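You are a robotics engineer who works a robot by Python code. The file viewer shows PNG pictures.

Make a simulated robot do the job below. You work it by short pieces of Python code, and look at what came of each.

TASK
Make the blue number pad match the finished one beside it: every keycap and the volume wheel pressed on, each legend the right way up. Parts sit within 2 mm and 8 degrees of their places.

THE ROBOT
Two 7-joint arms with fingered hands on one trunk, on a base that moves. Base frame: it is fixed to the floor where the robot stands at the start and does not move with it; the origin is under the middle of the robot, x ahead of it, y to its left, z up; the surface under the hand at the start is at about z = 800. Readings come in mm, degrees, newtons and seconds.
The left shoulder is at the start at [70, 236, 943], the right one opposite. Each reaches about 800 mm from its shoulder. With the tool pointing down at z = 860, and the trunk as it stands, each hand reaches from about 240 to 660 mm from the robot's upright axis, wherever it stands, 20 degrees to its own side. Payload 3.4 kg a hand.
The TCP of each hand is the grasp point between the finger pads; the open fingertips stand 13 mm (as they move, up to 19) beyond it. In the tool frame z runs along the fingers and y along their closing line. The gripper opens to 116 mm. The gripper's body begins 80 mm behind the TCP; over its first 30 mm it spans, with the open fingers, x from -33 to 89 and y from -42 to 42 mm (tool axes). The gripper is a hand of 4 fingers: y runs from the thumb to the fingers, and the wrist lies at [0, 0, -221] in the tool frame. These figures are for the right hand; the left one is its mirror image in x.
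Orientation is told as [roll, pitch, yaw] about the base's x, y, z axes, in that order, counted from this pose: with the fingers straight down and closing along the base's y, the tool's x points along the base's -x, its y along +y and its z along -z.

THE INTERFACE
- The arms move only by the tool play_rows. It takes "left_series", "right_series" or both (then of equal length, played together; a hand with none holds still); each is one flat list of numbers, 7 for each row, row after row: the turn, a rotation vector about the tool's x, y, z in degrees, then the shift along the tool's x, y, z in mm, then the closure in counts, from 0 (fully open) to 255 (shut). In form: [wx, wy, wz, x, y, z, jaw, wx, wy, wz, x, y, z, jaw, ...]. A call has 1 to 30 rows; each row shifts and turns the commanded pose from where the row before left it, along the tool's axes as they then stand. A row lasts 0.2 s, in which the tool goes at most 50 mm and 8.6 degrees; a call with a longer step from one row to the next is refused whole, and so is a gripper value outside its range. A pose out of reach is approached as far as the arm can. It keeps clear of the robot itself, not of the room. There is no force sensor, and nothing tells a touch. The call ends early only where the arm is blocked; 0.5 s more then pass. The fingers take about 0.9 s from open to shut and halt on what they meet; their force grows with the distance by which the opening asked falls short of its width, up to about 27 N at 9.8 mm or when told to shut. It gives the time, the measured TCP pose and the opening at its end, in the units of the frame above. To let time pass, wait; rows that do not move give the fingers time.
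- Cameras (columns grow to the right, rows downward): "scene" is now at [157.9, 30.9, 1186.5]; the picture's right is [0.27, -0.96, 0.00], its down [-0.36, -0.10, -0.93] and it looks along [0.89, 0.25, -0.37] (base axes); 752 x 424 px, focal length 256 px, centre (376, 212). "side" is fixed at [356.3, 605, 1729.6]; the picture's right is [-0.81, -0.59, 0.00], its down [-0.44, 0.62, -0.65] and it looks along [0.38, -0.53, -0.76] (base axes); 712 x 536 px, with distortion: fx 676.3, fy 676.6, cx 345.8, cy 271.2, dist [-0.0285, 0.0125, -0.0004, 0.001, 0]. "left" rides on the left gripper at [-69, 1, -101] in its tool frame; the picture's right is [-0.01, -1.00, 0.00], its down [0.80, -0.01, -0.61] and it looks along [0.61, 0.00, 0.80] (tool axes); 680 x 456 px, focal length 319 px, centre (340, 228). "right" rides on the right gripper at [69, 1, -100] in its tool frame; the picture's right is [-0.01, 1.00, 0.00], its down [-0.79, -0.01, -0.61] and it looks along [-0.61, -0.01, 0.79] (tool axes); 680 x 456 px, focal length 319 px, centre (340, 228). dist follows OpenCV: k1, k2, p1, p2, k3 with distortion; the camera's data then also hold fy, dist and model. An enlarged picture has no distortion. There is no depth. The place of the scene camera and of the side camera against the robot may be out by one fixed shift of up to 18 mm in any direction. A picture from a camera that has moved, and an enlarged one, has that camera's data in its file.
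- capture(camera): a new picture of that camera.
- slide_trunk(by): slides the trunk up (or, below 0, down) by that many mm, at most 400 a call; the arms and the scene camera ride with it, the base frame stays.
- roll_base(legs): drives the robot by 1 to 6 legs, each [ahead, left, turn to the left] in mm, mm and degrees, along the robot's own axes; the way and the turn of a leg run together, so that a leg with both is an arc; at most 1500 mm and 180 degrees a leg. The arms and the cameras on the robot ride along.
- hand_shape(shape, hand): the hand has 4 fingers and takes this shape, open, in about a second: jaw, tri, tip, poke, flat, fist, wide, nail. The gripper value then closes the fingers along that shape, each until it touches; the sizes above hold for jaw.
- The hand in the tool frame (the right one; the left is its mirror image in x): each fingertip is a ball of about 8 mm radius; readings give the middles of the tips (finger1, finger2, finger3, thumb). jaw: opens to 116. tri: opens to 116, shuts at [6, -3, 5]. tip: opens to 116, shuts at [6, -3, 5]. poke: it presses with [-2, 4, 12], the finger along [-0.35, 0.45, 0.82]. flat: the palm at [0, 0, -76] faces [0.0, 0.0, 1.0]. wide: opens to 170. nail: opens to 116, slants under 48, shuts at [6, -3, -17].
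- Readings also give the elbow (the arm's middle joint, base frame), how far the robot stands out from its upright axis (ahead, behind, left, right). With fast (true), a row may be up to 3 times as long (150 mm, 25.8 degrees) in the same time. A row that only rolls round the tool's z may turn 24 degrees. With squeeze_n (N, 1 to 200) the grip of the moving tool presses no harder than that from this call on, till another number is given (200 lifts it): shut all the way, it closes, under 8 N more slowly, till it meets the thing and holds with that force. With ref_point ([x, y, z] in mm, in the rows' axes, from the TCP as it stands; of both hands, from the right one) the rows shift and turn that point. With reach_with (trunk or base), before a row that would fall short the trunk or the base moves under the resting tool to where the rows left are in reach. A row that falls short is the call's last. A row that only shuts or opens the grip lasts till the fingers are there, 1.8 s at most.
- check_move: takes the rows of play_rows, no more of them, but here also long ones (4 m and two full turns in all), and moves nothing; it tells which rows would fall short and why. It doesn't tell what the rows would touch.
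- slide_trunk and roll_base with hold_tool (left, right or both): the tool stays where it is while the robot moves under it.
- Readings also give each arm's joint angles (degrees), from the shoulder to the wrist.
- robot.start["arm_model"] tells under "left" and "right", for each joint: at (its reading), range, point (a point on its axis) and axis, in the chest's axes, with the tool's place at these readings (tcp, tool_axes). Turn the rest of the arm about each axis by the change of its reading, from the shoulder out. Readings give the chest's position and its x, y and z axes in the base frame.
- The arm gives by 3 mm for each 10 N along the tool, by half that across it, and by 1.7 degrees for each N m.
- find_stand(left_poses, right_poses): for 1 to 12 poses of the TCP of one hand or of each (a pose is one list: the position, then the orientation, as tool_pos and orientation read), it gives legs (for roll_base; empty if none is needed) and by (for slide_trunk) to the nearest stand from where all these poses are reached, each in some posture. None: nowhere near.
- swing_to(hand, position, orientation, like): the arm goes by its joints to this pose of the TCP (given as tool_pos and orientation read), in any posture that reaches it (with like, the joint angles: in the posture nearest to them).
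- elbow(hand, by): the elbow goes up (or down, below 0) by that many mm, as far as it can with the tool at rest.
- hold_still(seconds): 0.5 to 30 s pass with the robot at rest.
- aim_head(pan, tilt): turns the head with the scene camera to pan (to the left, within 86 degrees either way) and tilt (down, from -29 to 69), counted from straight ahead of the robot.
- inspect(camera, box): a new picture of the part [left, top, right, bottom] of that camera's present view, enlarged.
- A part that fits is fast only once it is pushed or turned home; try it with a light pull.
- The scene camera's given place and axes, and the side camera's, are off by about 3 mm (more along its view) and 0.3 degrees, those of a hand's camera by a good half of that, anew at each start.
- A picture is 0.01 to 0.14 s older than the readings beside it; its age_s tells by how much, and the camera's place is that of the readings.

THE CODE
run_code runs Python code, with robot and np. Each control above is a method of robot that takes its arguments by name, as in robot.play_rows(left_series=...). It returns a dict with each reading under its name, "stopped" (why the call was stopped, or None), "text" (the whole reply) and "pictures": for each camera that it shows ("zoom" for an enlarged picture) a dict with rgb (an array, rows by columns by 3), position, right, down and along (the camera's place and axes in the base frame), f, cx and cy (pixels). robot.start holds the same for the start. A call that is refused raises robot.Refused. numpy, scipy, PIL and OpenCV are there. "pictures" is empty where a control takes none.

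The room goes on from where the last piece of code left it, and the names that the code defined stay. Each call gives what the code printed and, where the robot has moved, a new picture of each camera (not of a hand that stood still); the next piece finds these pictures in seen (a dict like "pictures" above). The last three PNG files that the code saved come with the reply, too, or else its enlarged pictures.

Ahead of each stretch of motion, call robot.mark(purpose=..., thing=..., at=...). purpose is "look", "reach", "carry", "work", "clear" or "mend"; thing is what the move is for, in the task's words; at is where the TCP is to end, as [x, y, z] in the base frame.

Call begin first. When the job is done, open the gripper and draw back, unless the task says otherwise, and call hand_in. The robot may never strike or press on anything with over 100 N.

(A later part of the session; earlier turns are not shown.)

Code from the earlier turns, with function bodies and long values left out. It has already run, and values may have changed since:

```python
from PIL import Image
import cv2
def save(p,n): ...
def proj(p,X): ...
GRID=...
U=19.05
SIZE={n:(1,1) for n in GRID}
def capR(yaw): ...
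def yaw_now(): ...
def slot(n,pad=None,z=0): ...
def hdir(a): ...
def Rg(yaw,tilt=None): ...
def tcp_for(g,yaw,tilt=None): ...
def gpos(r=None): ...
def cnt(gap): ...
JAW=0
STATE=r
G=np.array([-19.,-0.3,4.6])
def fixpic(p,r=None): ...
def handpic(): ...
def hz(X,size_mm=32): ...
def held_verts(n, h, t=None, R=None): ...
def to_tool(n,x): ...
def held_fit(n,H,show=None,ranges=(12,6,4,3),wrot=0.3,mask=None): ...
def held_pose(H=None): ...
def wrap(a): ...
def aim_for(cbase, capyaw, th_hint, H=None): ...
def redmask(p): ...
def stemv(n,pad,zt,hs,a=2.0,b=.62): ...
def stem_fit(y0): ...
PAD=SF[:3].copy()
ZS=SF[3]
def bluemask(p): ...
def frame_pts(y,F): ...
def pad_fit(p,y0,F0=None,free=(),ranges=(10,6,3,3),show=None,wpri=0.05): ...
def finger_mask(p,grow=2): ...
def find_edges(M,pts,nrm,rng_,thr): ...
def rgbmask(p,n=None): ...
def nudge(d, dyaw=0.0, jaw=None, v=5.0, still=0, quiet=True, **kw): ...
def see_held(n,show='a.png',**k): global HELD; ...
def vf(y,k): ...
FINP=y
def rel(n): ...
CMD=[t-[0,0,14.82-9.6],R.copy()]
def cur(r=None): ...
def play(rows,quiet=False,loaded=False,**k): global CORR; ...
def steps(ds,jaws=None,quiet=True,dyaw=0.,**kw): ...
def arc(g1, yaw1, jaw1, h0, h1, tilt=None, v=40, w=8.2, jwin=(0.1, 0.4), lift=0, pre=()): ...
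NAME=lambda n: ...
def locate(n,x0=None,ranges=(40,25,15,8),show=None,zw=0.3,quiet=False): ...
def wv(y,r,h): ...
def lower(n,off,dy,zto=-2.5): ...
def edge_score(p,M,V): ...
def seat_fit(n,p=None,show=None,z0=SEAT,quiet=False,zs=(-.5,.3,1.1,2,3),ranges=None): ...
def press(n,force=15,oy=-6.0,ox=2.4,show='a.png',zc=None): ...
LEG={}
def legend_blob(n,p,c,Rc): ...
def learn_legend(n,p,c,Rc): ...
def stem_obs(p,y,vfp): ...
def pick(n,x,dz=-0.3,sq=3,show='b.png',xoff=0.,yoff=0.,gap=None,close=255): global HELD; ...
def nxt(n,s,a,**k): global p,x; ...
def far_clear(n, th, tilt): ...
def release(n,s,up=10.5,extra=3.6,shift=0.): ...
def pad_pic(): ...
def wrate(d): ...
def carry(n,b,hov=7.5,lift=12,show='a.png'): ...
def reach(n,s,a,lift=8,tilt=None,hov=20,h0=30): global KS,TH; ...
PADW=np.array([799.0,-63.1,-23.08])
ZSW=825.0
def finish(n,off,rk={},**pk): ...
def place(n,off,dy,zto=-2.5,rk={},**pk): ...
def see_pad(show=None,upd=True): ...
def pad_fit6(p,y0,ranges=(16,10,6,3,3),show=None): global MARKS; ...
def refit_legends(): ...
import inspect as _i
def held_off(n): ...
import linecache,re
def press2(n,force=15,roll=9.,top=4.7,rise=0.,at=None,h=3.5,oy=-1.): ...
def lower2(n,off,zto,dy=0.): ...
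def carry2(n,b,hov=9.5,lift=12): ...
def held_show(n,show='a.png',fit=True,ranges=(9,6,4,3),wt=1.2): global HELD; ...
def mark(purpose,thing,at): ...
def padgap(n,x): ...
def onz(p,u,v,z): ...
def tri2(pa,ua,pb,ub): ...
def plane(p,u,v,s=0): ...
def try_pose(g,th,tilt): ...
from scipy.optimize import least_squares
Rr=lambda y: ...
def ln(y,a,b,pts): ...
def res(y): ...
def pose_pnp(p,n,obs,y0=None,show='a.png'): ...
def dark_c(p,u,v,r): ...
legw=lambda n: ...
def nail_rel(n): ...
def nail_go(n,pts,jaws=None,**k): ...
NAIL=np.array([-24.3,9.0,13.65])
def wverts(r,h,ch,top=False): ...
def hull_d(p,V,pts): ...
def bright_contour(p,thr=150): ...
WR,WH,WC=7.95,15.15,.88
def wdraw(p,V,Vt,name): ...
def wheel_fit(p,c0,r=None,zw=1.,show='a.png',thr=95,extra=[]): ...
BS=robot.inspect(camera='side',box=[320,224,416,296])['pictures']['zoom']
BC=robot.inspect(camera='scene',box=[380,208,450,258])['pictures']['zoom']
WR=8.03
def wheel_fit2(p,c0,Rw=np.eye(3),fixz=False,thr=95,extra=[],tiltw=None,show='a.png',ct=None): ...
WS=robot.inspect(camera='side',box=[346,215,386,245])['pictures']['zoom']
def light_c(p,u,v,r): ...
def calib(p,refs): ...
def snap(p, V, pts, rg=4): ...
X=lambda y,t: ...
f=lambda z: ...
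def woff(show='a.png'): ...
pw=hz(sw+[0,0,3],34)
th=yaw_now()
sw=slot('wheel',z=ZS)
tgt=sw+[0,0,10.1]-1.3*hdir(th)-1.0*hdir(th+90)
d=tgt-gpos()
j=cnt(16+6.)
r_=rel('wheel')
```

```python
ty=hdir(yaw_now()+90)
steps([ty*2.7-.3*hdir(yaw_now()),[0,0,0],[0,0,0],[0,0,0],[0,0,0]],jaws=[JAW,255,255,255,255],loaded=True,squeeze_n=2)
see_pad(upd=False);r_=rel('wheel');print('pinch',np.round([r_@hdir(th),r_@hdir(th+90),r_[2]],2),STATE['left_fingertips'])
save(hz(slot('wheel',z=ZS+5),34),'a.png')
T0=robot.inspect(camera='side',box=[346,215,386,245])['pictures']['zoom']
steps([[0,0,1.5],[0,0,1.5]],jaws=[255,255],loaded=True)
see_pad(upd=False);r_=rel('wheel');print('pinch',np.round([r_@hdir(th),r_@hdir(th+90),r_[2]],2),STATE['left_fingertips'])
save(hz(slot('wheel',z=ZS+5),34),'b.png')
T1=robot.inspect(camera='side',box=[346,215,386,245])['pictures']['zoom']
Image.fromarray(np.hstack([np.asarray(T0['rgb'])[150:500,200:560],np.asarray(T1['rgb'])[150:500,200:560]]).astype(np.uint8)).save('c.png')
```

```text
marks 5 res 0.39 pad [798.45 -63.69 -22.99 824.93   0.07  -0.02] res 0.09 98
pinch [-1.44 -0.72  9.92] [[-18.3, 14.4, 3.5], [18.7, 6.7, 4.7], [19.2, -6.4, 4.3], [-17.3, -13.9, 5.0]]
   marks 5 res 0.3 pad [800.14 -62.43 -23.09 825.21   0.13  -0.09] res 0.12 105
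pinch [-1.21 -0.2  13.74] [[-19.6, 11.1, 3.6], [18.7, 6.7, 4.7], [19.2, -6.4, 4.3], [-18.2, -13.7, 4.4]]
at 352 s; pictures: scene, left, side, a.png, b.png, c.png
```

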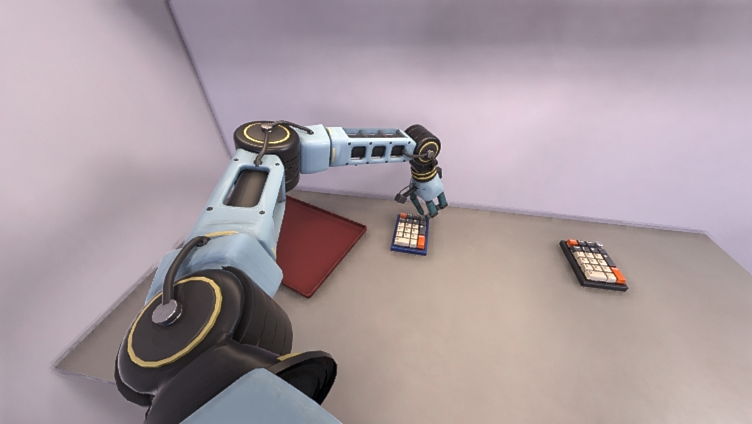

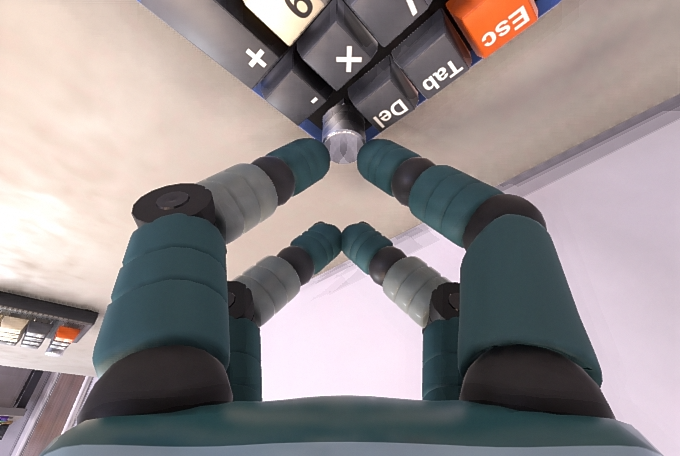

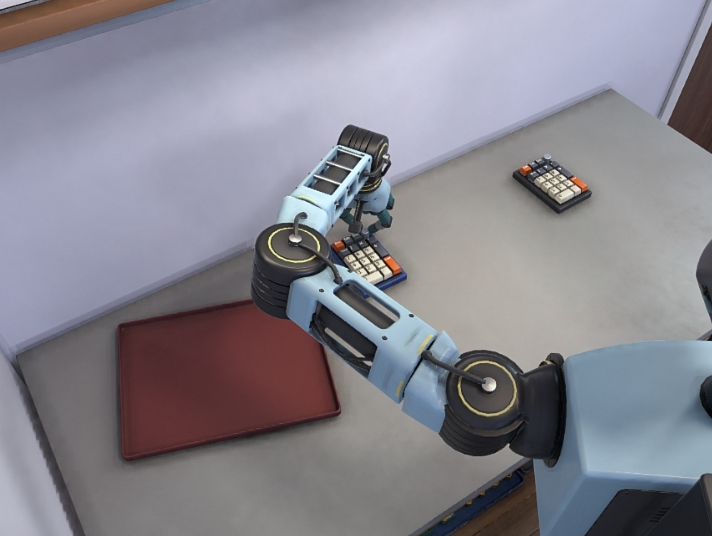

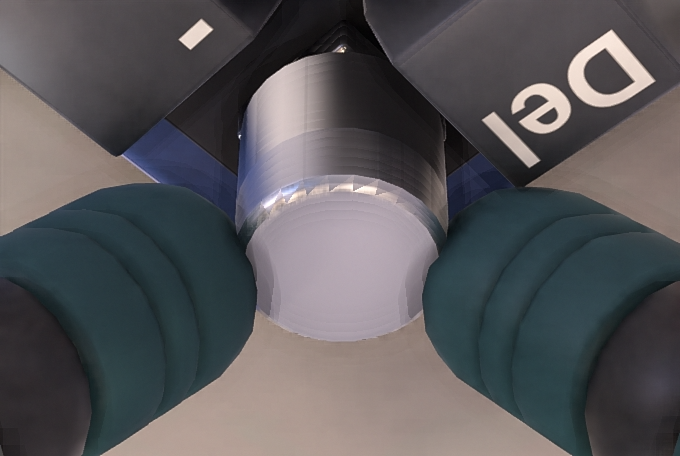

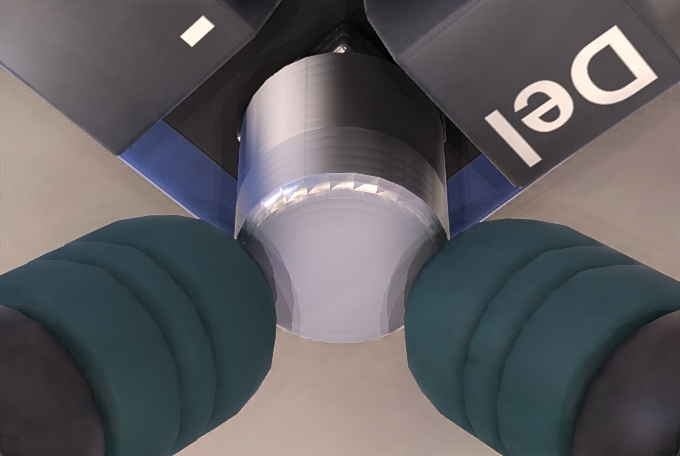

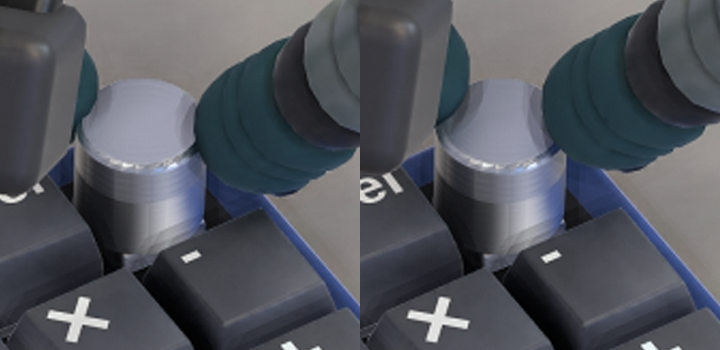

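```python
th=yaw_now();g1=np.array([745.,70.,950.])
mark('clear',NAME('wheel'),tcp_for(g1,th))
p0=CMD[0]+CMD[1]@G;j=cnt(24.)
pts=[p0,p0+[0,0,10],p0+[0,0,32]];a0=pts[-1]
for u in (.22,.44,.64,.82,.94,1.):
    pts.append((1-u)**2*a0+2*u*(1-u)*(a0+[0,0,65])+u*u*g1)
ds=np.diff(np.array([p0]+pts),axis=0);print(np.linalg.norm(ds,axis=1).round(0))
steps(ds,jaws=[j,j,160,110,60,20,0,0,0],squeeze_n=200)
print(STATE['left_finger_gap'],STATE['left_tool_pos'] if 'left_tool_pos' in STATE else cur()[0])
BS=robot.inspect(camera='side',box=[320,224,416,296])['pictures']['zoom'];save(BS,'a.png')
BC=robot.inspect(camera='scene',box=[380,208,450,258])['pictures']['zoom'];save(BC,'b.png')
FS2=robot.inspect(camera='side',box=[505,148,601,220])['pictures']['zoom'];save(FS2,'c.png')
```

```text
[ 0. 10. 22. 28. 36. 46. 54. 43. 24.]
Traceback (most recent call last):
  File "code167", line 8, in <module>
    steps(ds,jaws=[j,j,160,110,60,20,0,0,0],squeeze_n=200)
    ~~~~~^^^^^^^^^^^^^^^^^^^^^^^^^^^^^^^^^^^^^^^^^^^^^^^^^
  File "code59", line 26, in steps
    return play([float(a) for a in rows.ravel()],quiet,**kw)
  File "code59", line 10, in play
    r=_play(rows,quiet,**k);CORR=np.eye(3)
  File "code16", line 8, in play
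    r=robot.play_rows(left_series=rows,**k);STATE=r;JAW=rows[-1];LOG.append({a:b for a,b in r.items() if a!='pictures'})
Refused: row 7 steps farther than a row can; nothing moved
at 352 s; pictures: scene, side
```

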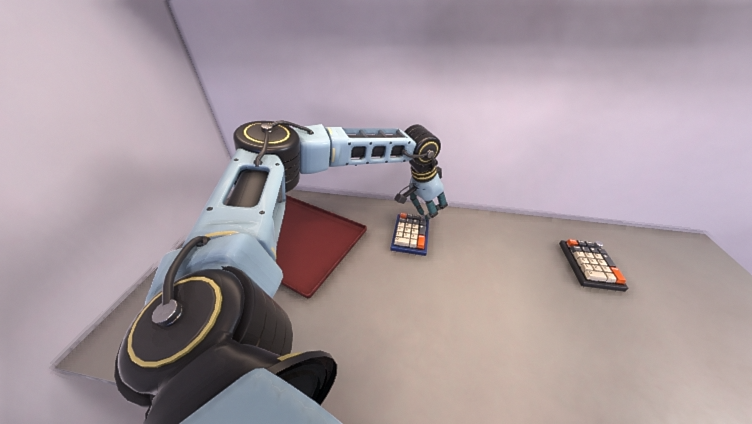

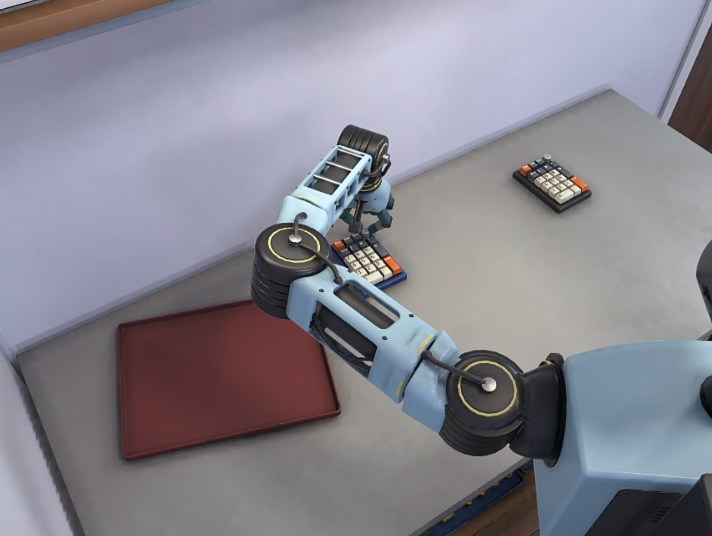

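```python
pts=[p0,p0+[0,0,10],p0+[0,0,32]]
for u in (.22,.43,.6,.75,.87,.96,1.):
    pts.append((1-u)**2*a0+2*u*(1-u)*(a0+[0,0,65])+u*u*g1)
ds=np.diff(np.array([p0]+pts),axis=0);print(np.linalg.norm(ds,axis=1).round(0))
steps(ds,jaws=[j,j,160,110,60,20,0,0,0,0])
print(STATE['left_finger_gap'],cur()[0],STATE['stopped'])
BS=robot.inspect(camera='side',box=[320,224,416,296])['pictures']['zoom'];save(BS,'a.png')
BC=robot.inspect(camera='scene',box=[380,208,450,258])['pictures']['zoom'];save(BC,'b.png')
FS2=robot.inspect(camera='side',box=[505,148,601,220])['pictures']['zoom'];save(FS2,'c.png')
```

```text
[ 0. 10. 22. 28. 34. 38. 42. 40. 33. 16.]
115.7 [751.1  53.4 959.3] None
at 355 s; pictures: scene, left, side, a.png, b.png, c.png
```

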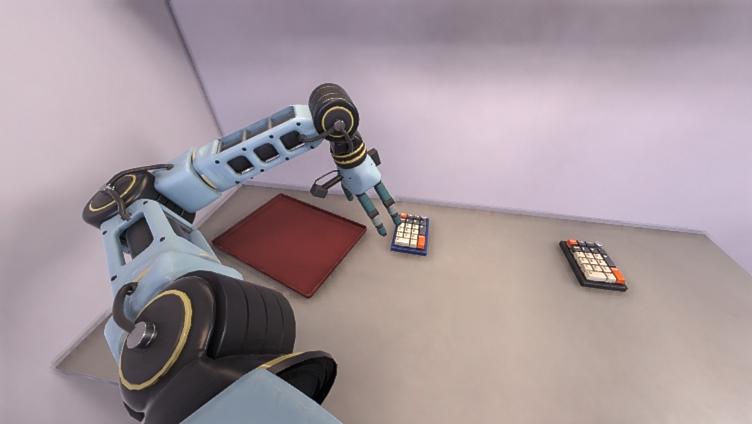

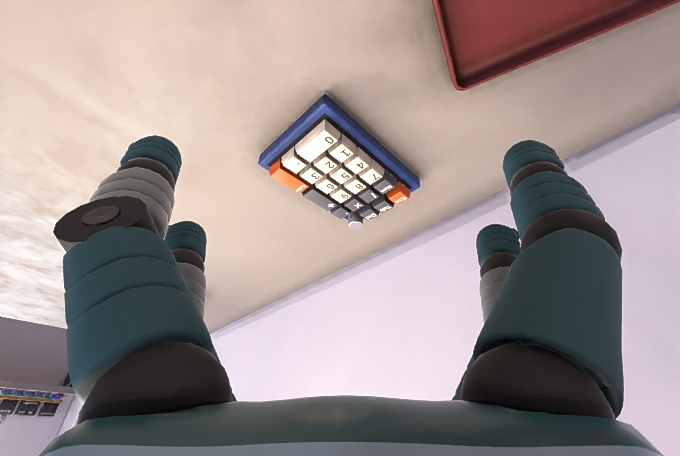

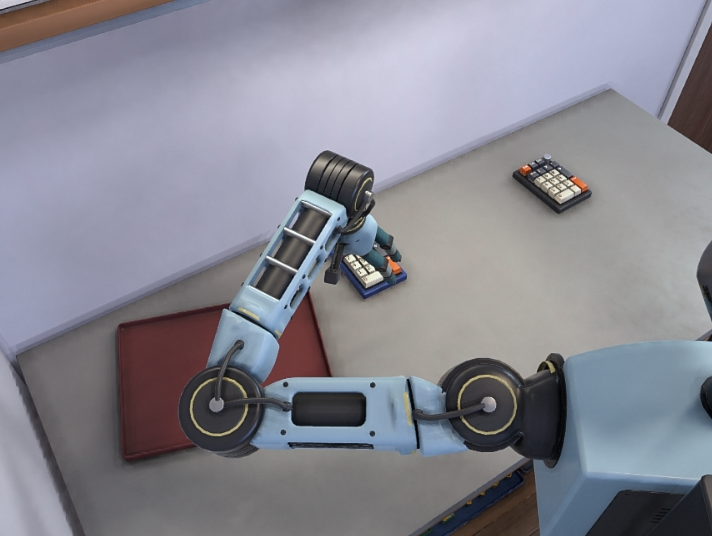

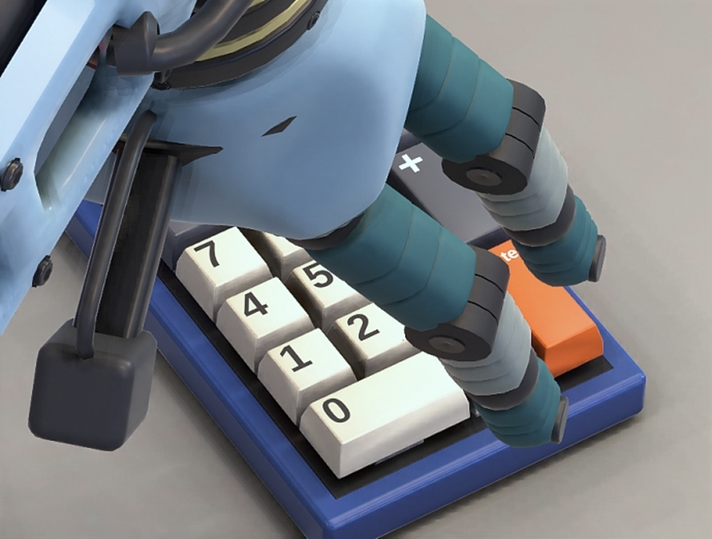

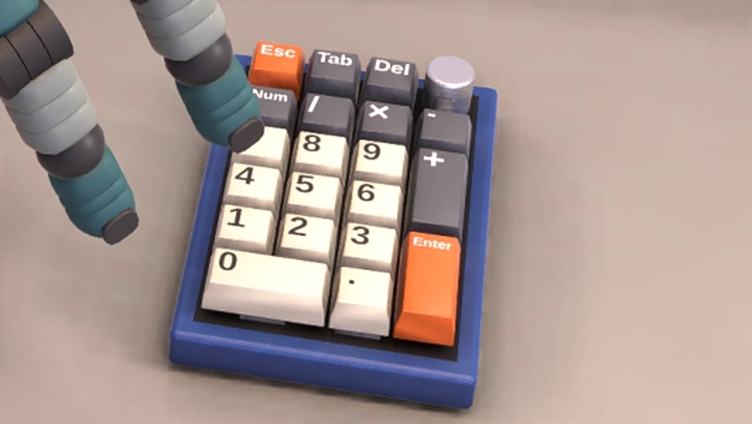

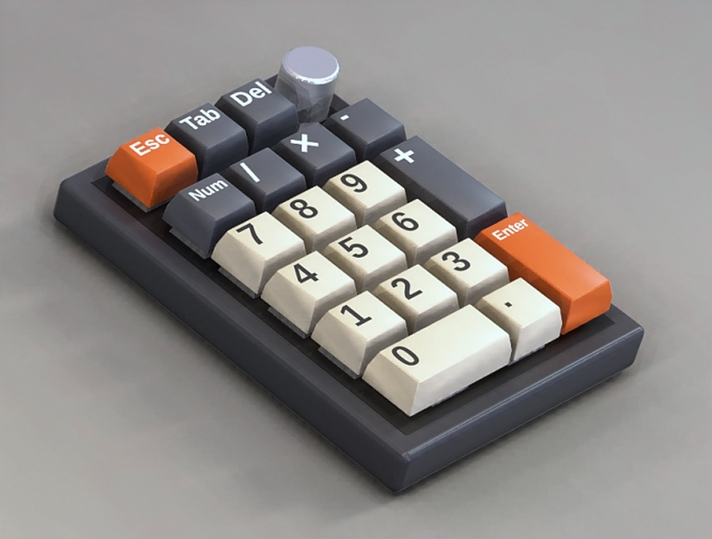

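```python
PH=robot.inspect(camera='left',box=[250,105,440,235])['pictures']['zoom'];save(PH,'a.png')
PF=FS2
names=[n for n in GRID if n!='wheel' and n in LEG];print(len(names),[n for n in GRID if n not in names])
L2=np.array([((slot(n)-slot('5'))@capR(PAD[2]))[:2]+LEG[n][0][:2] for n in names]);ix={n:i for i,n in enumerate(names)}
def rectify(p,Hm,S=14):
    A=np.array([[1/S,0,-40],[0,-1/S,78],[0,0,1.]])
    return cv2.warpPerspective(np.asarray(p['rgb']).astype(np.uint8),Hm@A,(95*S,135*S),flags=cv2.INTER_CUBIC|cv2.WARP_INVERSE_MAP),np.linalg.inv(A)
def cents(im,Ai,S=14):
    out=[];g_=im.astype(float)[...,2]
    for n,q in zip(names,L2):
        u,v,_=Ai@np.r_[q,1];hw=(6.3,3.3) if len(n)>1 else (3.6,4.2) if n not in '-.' else (2.2,2.)
        x0,x1,y0,y1=int(u-hw[0]*S),int(u+hw[0]*S),int(v-hw[1]*S),int(v+hw[1]*S);w=g_[y0:y1,x0:x1]
        if n in '0123456789.': w=-w
        lo,hi=np.percentile(w,35),np.percentile(w,98 if n not in '-.' else 99);m=np.clip((w-lo)/(hi-lo)-.4,0,.2)
        yy,xx=np.mgrid[y0:y1,x0:x1];out.append((np.linalg.inv(Ai)@[(m*xx).sum()/m.sum(),(m*yy).sum()/m.sum(),1])[:2])
    return np.array(out)
hom=lambda a,b:cv2.findHomography(np.float32(a),np.float32(b),0)[0];ap=lambda Hm,a:cv2.perspectiveTransform(np.float64(a)[None],Hm)[0]
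Hf=hom(L2[[ix[k] for k in('Esc','Del','+','.','0','5')]],[(150,145),(251,94),(403,156),(508,304),(404,355),(355,250)])
W3=np.array([slot(n,z=ZS-5.55)+capR(PAD[2])@LEG[n][0] for n in names]);Hb=hom(L2,proj(PH,W3))
res_=[]
for p_,Hm in((PF,Hf),(PH,Hb)):
    for k in range(3):
        im,Ai=rectify(p_,Hm);c_=cents(im,Ai);Hm=hom(L2,ap(Hm,c_))
    im,Ai=rectify(p_,Hm);res_.append((im,cents(im,Ai)))
d_=ap(hom(res_[1][1],res_[0][1]),res_[1][1])-res_[0][1]
print({n:d.round(2).tolist() for n,d in zip(names,d_)})
Image.fromarray(np.hstack([res_[1][0],res_[0][0]])).resize((1330,945)).save('b.png')
```

```text
20 []
{'Esc': [0.03, 0.1], 'Tab': [-0.01, 0.07], 'Del': [-0.04, -0.27], 'Num': [0.03, 0.09], '/': [-0.08, 0.02], 'x': [0.01, 0.02], '-': [0.1, 0.14], '7': [0.02, -0.32], '8': [0.04, 0.07], '9': [0.05, 0.07], '+': [-0.03, -0.05], '4': [0.02, 0.07], '5': [-0.24, -0.03], '6': [0.01, -0.02], '1': [0.02, 0.03], '2': [0.03, 0.01], '3': [-0.1, 0.03], 'Enter': [0.0, 0.02], '0': [0.05, 0.0], '.': [0.07, -0.05]}
at 355 s; pictures: a.png, b.png
```

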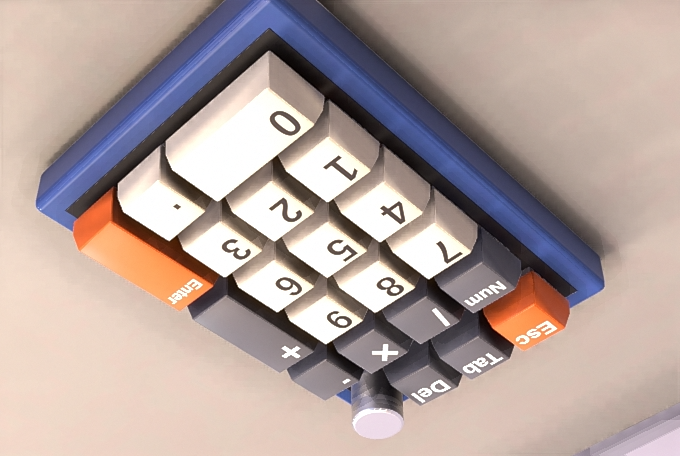

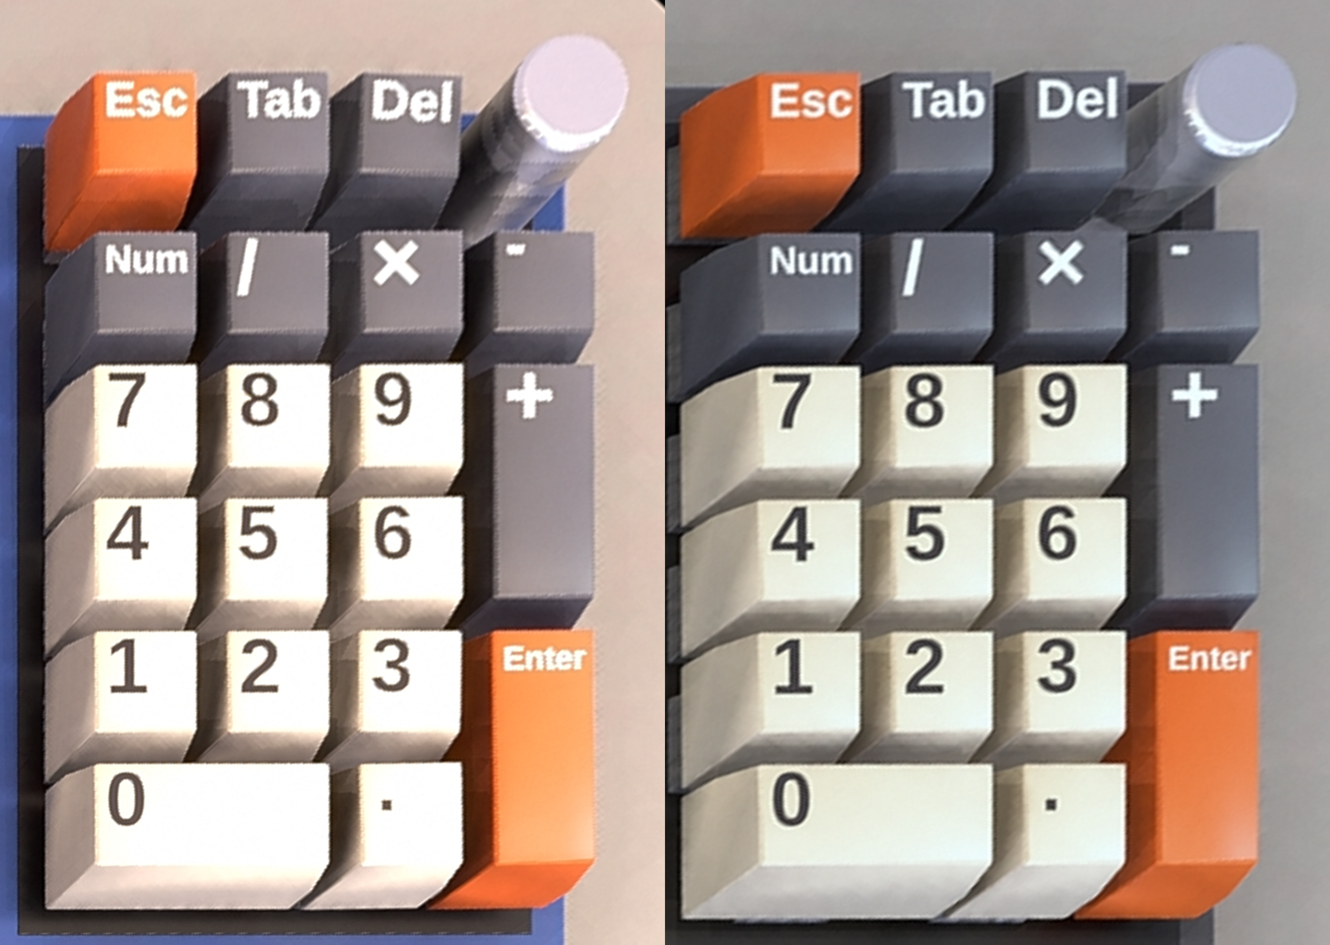

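```python
def ecc(a,b,box,S=14):
    x0,y0,x1,y1=box;ga=cv2.GaussianBlur(a[y0:y1,x0:x1,2].astype(np.float32),(0,0),2);gb=cv2.GaussianBlur(b[y0:y1,x0:x1,2].astype(np.float32),(0,0),2)
    M=np.eye(2,3,dtype=np.float32);cc,M=cv2.findTransformECC(ga,gb,M,cv2.MOTION_EUCLIDEAN,(3,200,1e-6),None,1)
    c=np.array([(x1-x0)/2,(y1-y0)/2,1]);d=(M@c-c[:2])/S;return round(-np.degrees(np.arctan2(M[1,0],M[0,0])),1),round(float(d[0]),2),round(float(-d[1]),2)
def boxof(n,S=14):
    u,v,_=Ai@np.r_[L2[ix[n]],1];hw=(6.3,3.3) if len(n)>1 else (3.6,4.0)
    return int(u-hw[0]*S),int(v-hw[1]*S),int(u+hw[0]*S),int(v+hw[1]*S)
for n in names:
    if n not in '-.':
        try: print(n,tuple(map(float,ecc(res_[0][0],res_[1][0],boxof(n)))),end=' | ')
        except Exception as e: print(n,'?',end=' | ')
print()
out=[]
for nm,p_ in (('before wheel',WS),('pinch',T0),('pull',T1)):
    out.append(np.asarray(p_['rgb'])[290:450,0:330].astype(np.uint8))
Image.fromarray(np.vstack(out)).resize((660,960)).save('a.png')
# rectified hand pictures: before the wheel was pressed, and now
def rect_hand(p_,pad,zs):
    W_=np.array([slot(n,pad,zs-5.55)+capR(pad[2])@LEG[n][0] for n in names]);return rectify(p_,hom(L2,proj(p_,W_)))[0]
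PD=robot.inspect(camera='left',box=[330,180,420,240])['pictures']['zoom']
r0=rect_hand(pw,np.array([799.9,-62.83,-23.04]),826.31);r1=rect_hand(PD,PAD,ZS)
Image.fromarray(np.vstack([r0[60:620,300:1250],r1[60:620,300:1250]])).save('b.png')
```

```text
Esc (-0.20000000298023224, 0.02, 0.16) | Tab (-0.20000000298023224, 0.03, 0.06) | Del (-3.0, -0.08, -0.32) | Num (-0.10000000149011612, 0.02, 0.17) | / (-0.10000000149011612, -0.03, 0.2) | x (-0.0, 0.02, 0.03) | 7 (-0.10000000149011612, 0.01, 0.21) | 8 (-0.0, 0.05, 0.15) | 9 (0.20000000298023224, 0.05, 0.08) | + (-0.30000001192092896, -0.04, -0.05) | 4 (-0.10000000149011612, -0.01, 0.16) | 5 (0.0, -0.25, 0.05) | 6 (0.800000011920929, 0.04, 0.05) | 1 (-0.0, -0.02, 0.09) | 2 (0.0, 0.04, 0.06) | 3 (-0.699999988079071, -0.09, 0.07) | Enter (0.6000000238418579, -0.03, 0.02) | 0 (-0.10000000149011612, 0.01, 0.01) |
at 355 s; pictures: a.png, b.png
```

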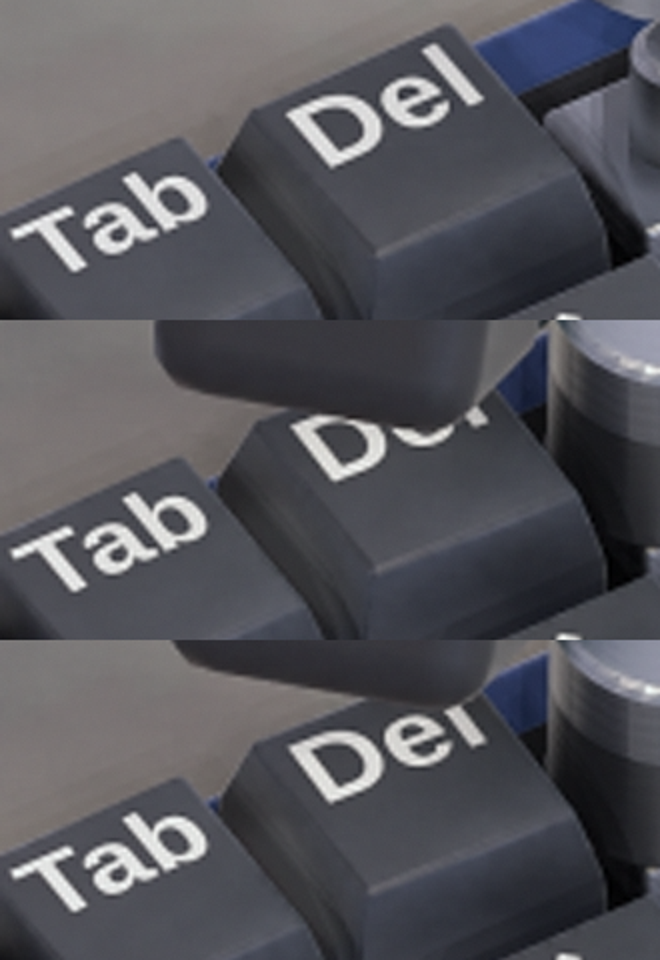

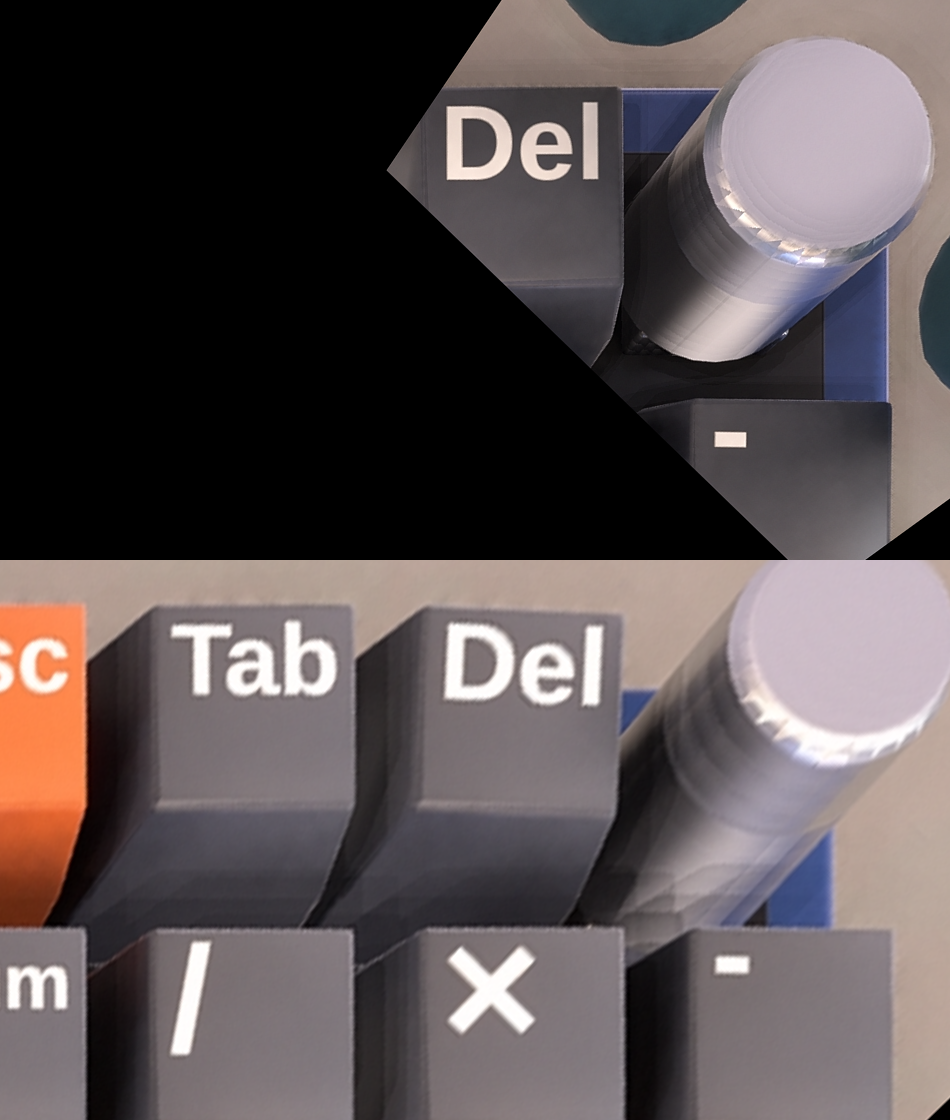

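```python
from scipy.ndimage import map_coordinates,gaussian_filter
def cap_edges(n,p_,sides='UR'):
    Rp=capR(PAD[2]);c=slot(n,z=ZS+4.75);hw=np.array([(SIZE.get(n,(1,1))[i]-1)*U/2+7.15 for i in(0,1)]);im=gaussian_filter(np.asarray(p_['rgb']).astype(float),(.7,.7,0));out={}
    for sd in sides:
        nr={'U':[0,1],'R':[1,0],'D':[0,-1],'L':[-1,0]}[sd];nr=np.array(nr);tg=np.array([nr[1],-nr[0]]);L=abs(hw@tg)-1.3;ts=np.linspace(-L,L,25);ss=np.arange(-1.1,1.1,.02);e=[];wv=[]
        for t_ in ts:
            Q=nr*abs(hw@nr)+tg*t_+ss[:,None]*nr;uv=proj(p_,c+np.c_[Q,0*ss]@Rp.T)
            pr=np.array([map_coordinates(im[...,k],[uv[:,1],uv[:,0]],order=3,prefilter=False) for k in range(3)]);g_=np.linalg.norm(np.gradient(pr,axis=1),axis=0)
            i=np.argmax(g_);w=np.clip(g_-.6*g_[i],0,None)*(np.abs(ss-ss[i])<.3);e.append((w@ss)/w.sum())
        s=least_squares(lambda y:y[0]+y[1]*ts-e,[np.median(e),0],loss='cauchy',f_scale=.03);out[sd]=(s.x[0],np.degrees(s.x[1]),np.median(np.abs(s.fun)))
    return out
def survey(ns,sides='UR',size=30):
    T={}
    for n in ns: T[n]=cap_edges(n,hz(slot(n,z=ZS+4.75),size+19*(SIZE.get(n,(1,1))!=(1,1))),sides)
    P_=np.array([((slot(n)-slot('5'))@capR(PAD[2]))[:2] for n in ns]);A_=np.c_[np.ones(len(ns)),P_]
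    cols=[]
    for sd in sides:
        v=np.array([T[n][sd][0] for n in ns]);s=least_squares(lambda y:A_@y-v,[np.median(v),0,0],loss='cauchy',f_scale=.04);cols.append(-s.fun)
    for i,n in enumerate(ns): print('%-6s'%n,' '.join('%s off %5.2f ang %5.1f (%.2f) |'%(sd,cols[k][i],T[n][sd][1],T[n][sd][2]) for k,sd in enumerate(sides)))
    return T
see_pad(upd=False,show='a.png');T_=survey(names)
```

```text
marks 10 res 0.19 pad [798.66 -63.43 -23.1  825.08  -0.02  -0.03] res 0.12 392
Esc    U off -0.07 ang   0.9 (0.01) | R off  0.00 ang   0.2 (0.01) |
Tab    U off  0.01 ang   0.6 (0.02) | R off  0.01 ang  -0.4 (0.01) |
Del    U off -0.38 ang  -2.3 (0.02) | R off -0.29 ang  -1.2 (0.04) |
Num    U off  0.07 ang  -0.2 (0.01) | R off -0.00 ang  -0.1 (0.01) |
/      U off -0.04 ang  -0.2 (0.01) | R off -0.12 ang  -0.3 (0.01) |
x      U off  0.05 ang   0.1 (0.01) | R off  0.07 ang   0.1 (0.01) |
-      U off  0.00 ang  -1.8 (0.05) | R off -0.10 ang   0.4 (0.02) |
7      U off  0.02 ang   0.1 (0.01) | R off -0.00 ang  -0.0 (0.01) |
8      U off  0.02 ang   0.1 (0.01) | R off  0.00 ang  -0.1 (0.01) |
9      U off  0.02 ang   0.2 (0.01) | R off  0.06 ang   0.1 (0.01) |
+      U off -0.01 ang  -0.4 (0.01) | R off -0.07 ang   0.5 (0.02) |
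4      U off -0.01 ang  -0.0 (0.01) | R off  0.00 ang  -0.0 (0.01) |
5      U off -0.09 ang   0.1 (0.02) | R off -0.28 ang  -0.1 (0.01) |
6      U off -0.01 ang   0.6 (0.01) | R off  0.07 ang   0.4 (0.01) |
1      U off -0.01 ang  -0.1 (0.01) | R off -0.01 ang  -0.1 (0.01) |
2      U off -0.01 ang   0.2 (0.01) | R off  0.00 ang   0.2 (0.01) |
3      U off -0.03 ang  -0.5 (0.02) | R off -0.15 ang  -0.8 (0.01) |
Enter  U off  0.01 ang   0.4 (0.01) | R off -0.00 ang   1.0 (0.02) |
0      U off  0.03 ang  -0.0 (0.01) | R off -0.00 ang  -0.0 (0.01) |
.      U off  0.02 ang   1.0 (0.01) | R off  0.06 ang   0.8 (0.01) |
at 355 s; pictures: a.png
```

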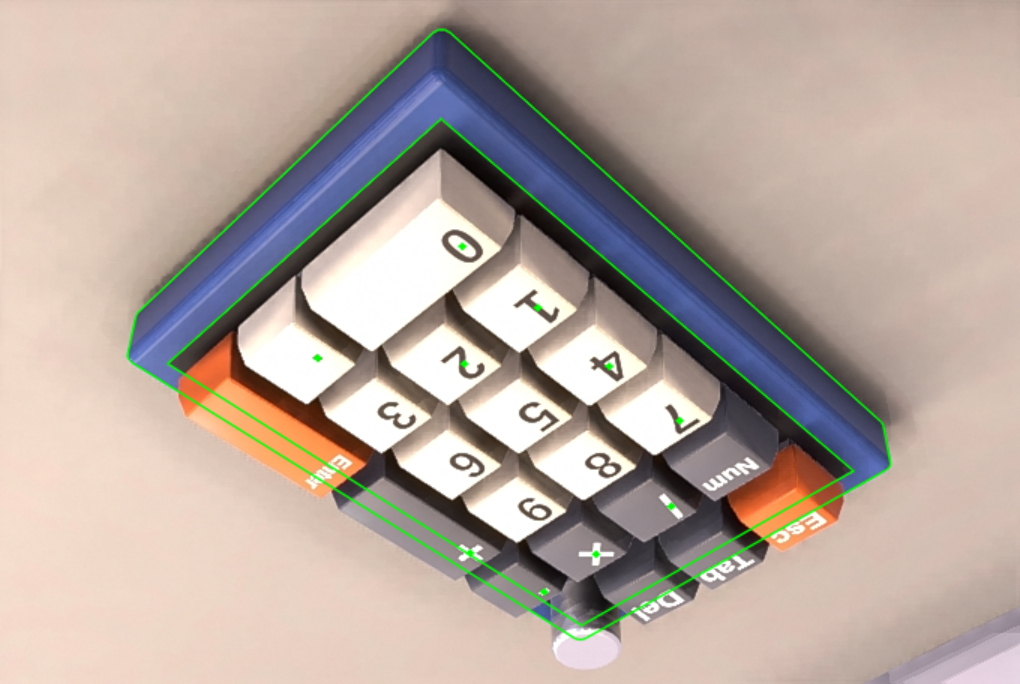

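```python
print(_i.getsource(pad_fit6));print(FINP)
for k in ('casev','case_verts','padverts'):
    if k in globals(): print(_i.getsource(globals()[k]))
ks=sorted([k for k in linecache.cache if re.fullmatch(r'code\d+',k)],key=lambda k:int(k[4:]))
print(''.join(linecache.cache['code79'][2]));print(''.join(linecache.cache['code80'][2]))
F1=robot.inspect(camera='side',box=[530,178,594,216])['pictures']['zoom'];save(F1,'a.png')
F2=robot.inspect(camera='scene',box=[570,262,634,298])['pictures']['zoom'];save(F2,'b.png')
B2=robot.inspect(camera='scene',box=[380,226,444,262])['pictures']['zoom'];save(B2,'c.png')
```

```text
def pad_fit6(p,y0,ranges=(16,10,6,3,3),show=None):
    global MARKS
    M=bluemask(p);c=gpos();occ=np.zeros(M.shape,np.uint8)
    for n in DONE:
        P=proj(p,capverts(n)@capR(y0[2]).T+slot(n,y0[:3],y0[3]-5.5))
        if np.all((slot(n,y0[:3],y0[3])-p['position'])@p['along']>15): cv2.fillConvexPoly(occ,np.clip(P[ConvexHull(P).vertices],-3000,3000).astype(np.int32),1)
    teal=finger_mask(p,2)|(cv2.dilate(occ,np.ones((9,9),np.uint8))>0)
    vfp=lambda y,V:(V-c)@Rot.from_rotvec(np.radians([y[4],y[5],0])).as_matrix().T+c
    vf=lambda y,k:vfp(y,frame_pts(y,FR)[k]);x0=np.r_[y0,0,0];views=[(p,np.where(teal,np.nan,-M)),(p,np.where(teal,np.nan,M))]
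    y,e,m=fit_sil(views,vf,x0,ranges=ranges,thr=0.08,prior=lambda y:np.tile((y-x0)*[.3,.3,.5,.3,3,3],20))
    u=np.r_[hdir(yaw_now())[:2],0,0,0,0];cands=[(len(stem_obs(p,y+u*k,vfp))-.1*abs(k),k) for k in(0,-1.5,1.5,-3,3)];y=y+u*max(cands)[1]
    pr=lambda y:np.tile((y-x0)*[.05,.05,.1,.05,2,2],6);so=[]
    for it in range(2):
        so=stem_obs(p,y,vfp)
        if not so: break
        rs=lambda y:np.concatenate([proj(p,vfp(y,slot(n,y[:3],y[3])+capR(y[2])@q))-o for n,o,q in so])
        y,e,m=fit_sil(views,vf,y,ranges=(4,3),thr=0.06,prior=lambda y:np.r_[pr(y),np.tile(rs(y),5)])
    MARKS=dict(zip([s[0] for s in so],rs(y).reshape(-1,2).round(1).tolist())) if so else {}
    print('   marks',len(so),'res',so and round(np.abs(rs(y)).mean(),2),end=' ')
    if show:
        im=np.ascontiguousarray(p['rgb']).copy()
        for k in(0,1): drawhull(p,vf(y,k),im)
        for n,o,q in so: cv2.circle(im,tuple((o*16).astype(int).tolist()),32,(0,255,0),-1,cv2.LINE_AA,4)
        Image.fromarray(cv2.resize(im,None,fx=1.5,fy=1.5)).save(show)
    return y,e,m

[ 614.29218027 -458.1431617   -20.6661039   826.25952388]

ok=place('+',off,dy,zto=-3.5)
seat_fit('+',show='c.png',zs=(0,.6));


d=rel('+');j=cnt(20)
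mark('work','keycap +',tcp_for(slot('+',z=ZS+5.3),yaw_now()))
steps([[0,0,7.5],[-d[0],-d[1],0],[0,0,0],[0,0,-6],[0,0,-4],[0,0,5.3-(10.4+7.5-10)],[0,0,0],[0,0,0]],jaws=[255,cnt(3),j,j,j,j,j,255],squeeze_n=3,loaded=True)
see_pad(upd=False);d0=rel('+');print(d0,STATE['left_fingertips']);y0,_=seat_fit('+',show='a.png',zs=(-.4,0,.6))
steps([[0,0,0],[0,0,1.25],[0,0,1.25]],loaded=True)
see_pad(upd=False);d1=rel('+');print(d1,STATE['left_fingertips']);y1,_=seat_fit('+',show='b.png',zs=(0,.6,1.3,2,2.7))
at 355 s; pictures: a.png, b.png, c.png
```

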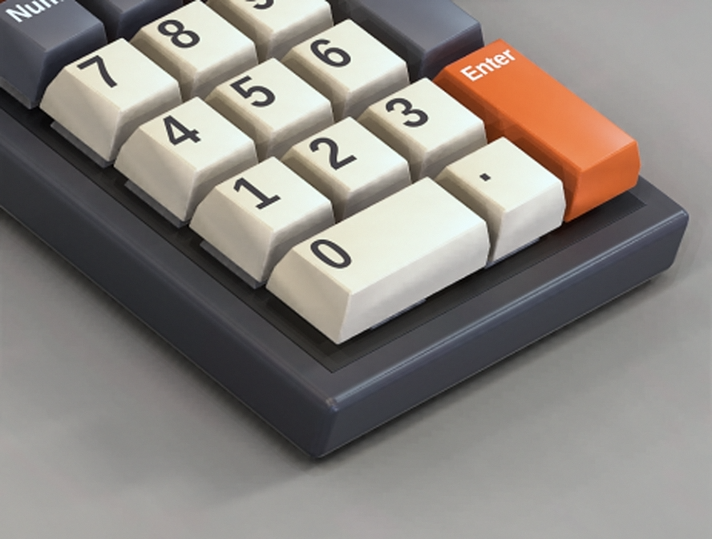

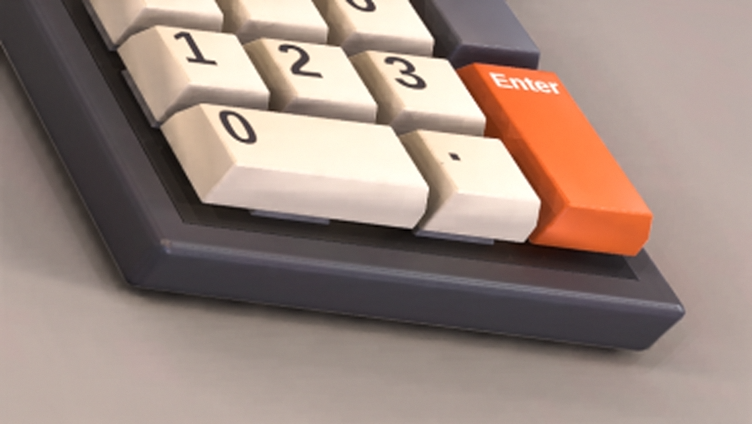

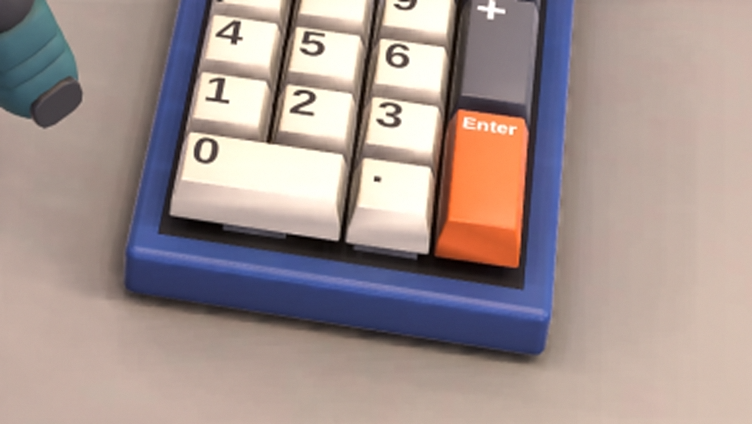

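```python
def offs(p_,a,b,zp,yaw,h): return ((onz(p_,*b,zp+h)-onz(p_,*a,zp))@capR(yaw))[:2]
zp=ZS-12.
sets={'fin':(-20.7,[(F1,(332,372),(338,344),1),(F1,(647,205),(638,184),-1),(F2,(185,222),(203,203),1),(F2,(637,277),(644,254),-1)]),
 'blue':(-23.1,[(B2,(158,232),(170,215),1),(B2,(524,287),(518,267),-1),(BS,(333,499),(338,477),1),(BS,(614,368),(604,356),-1),(PH,(270,29),(271,51),1)])}
def rs(y): return np.concatenate([offs(p_,a,b,zp-(0 if p_ is PH else 5),yw,y[2+i])*[s_,1]-y[:2] for i,(yw,L_) in enumerate(sets.values()) for p_,a,b,s_ in L_])
s=least_squares(rs,[2,2,3,3]);print('margins',s.x[:2].round(2),'skirt over plate: finished',s.x[2].round(2),'blue',s.x[3].round(2),s.fun.round(2))
```

```text
margins [1.81 1.68] skirt over plate: finished 4.74 blue 4.36 [-0.3  -0.06  0.32  0.22 -0.45 -0.47 -1.22  0.08  0.41 -0.2   0.08 -0.22
  0.79  0.42  0.45 -0.23 -0.07  0.45]
at 355 s; pictures: none, as the robot has not moved
```

```python
MEND=True;th=PADW[2]+135
g=slot('Del',PADW,ZSW+4.7+11)+capR(PADW[2])@[0,4,0]-Rg(th)@(NAIL-G)
mark('mend',NAME('Del'),tcp_for(g-[0,0,11],th))
arc(g,th,255.,0,45,jwin=(.05,.6))
see_pad(upd=False);print(nail_rel('Del').round(2),STATE['left_fingertips'])
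def pose2(n,show=None):
    p_=hz(slot(n,z=ZS+4.75),30+19*(SIZE.get(n,(1,1))!=(1,1)));e=cap_edges(n,p_,'UR')
    if show: save(p_,show)
    print(n,' '.join('%s off %5.2f ang %5.1f (%.2f) |'%(k,*e[k]) for k in e));return e
for n in ('Del','Tab','x','-'): pose2(n,'a.png' if n=='Del' else None)
```

```text
arrived, off by [-0.8  0.7  1.5] rows 7 q [103.0, 64.4, -110.2, 79.9, -84.8, 65.6, 95.7] t 357.4
   marks 6 res 0.28 pad [797.75 -63.47 -23.1  825.65   0.01   0.11] res 0.15 138
[-1.21  4.07 22.57] [[-19.3, 30.1, 4.9], [19.4, 35.4, 5.1], [19.4, -28.3, 4.8], [-17.2, -28.9, 4.6]]
Del U off -0.10 ang  -2.6 (0.00) | R off  0.30 ang  -2.8 (0.00) |
Tab U off  0.09 ang   0.1 (0.01) | R off  0.42 ang  -0.2 (0.01) |
x U off -0.02 ang   0.0 (0.00) | R off  0.45 ang   0.2 (0.00) |
- U off -0.13 ang  -1.4 (0.02) | R off  0.37 ang  -0.6 (0.03) |
at 359 s; pictures: scene, left, side, a.png
```

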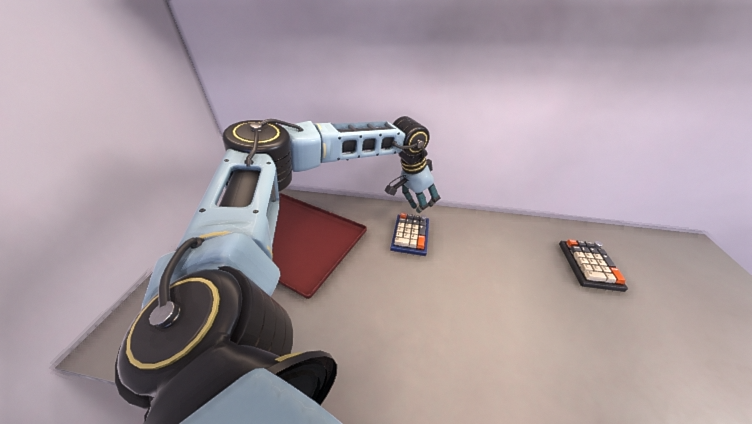

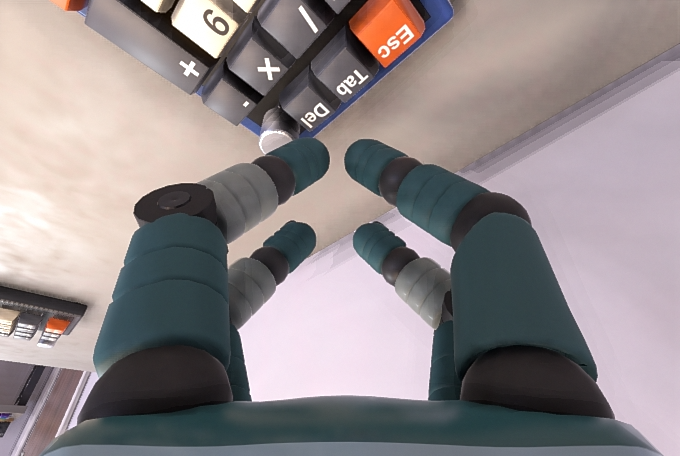

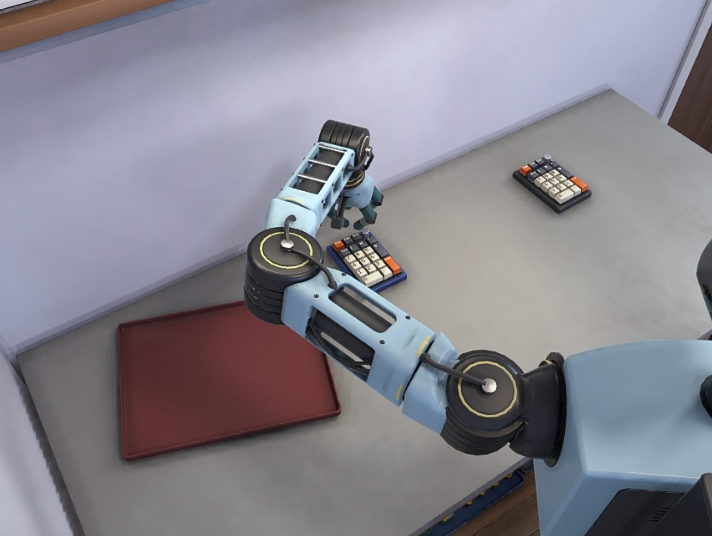

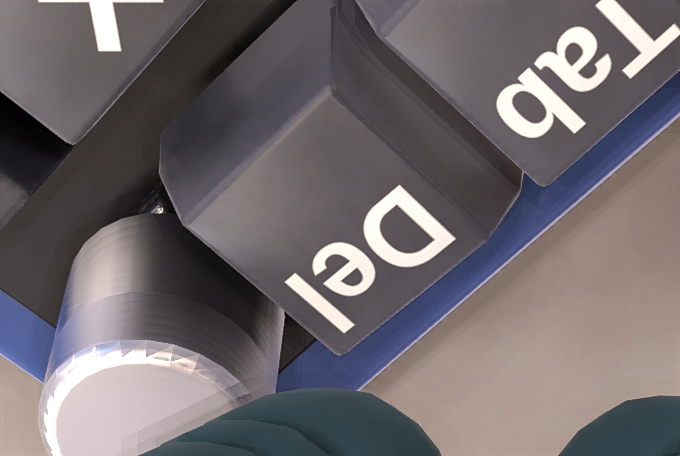

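```python
nail_go('Del',[[.8,4,17],[.8,4,13],[.8,4,12.]],jaws=[255]*3,squeeze_n=5)
print(STATE['left_finger_gap'],(CMD[0]+CMD[1]@G-gpos()).round(2))
```

```text
marks 5 res 0.28 pad [798.85 -62.91 -22.99 825.68  -0.08   0.01] res 0.15 129
nail at [ 1.28  4.84 11.11] [-18.7, 5.9, 5.3] [-18.7, -4.7, 4.4]
0.0 [-1.06 -0.46 -0.37]
at 360 s; pictures: scene, left, side, 906_zoom.png
```

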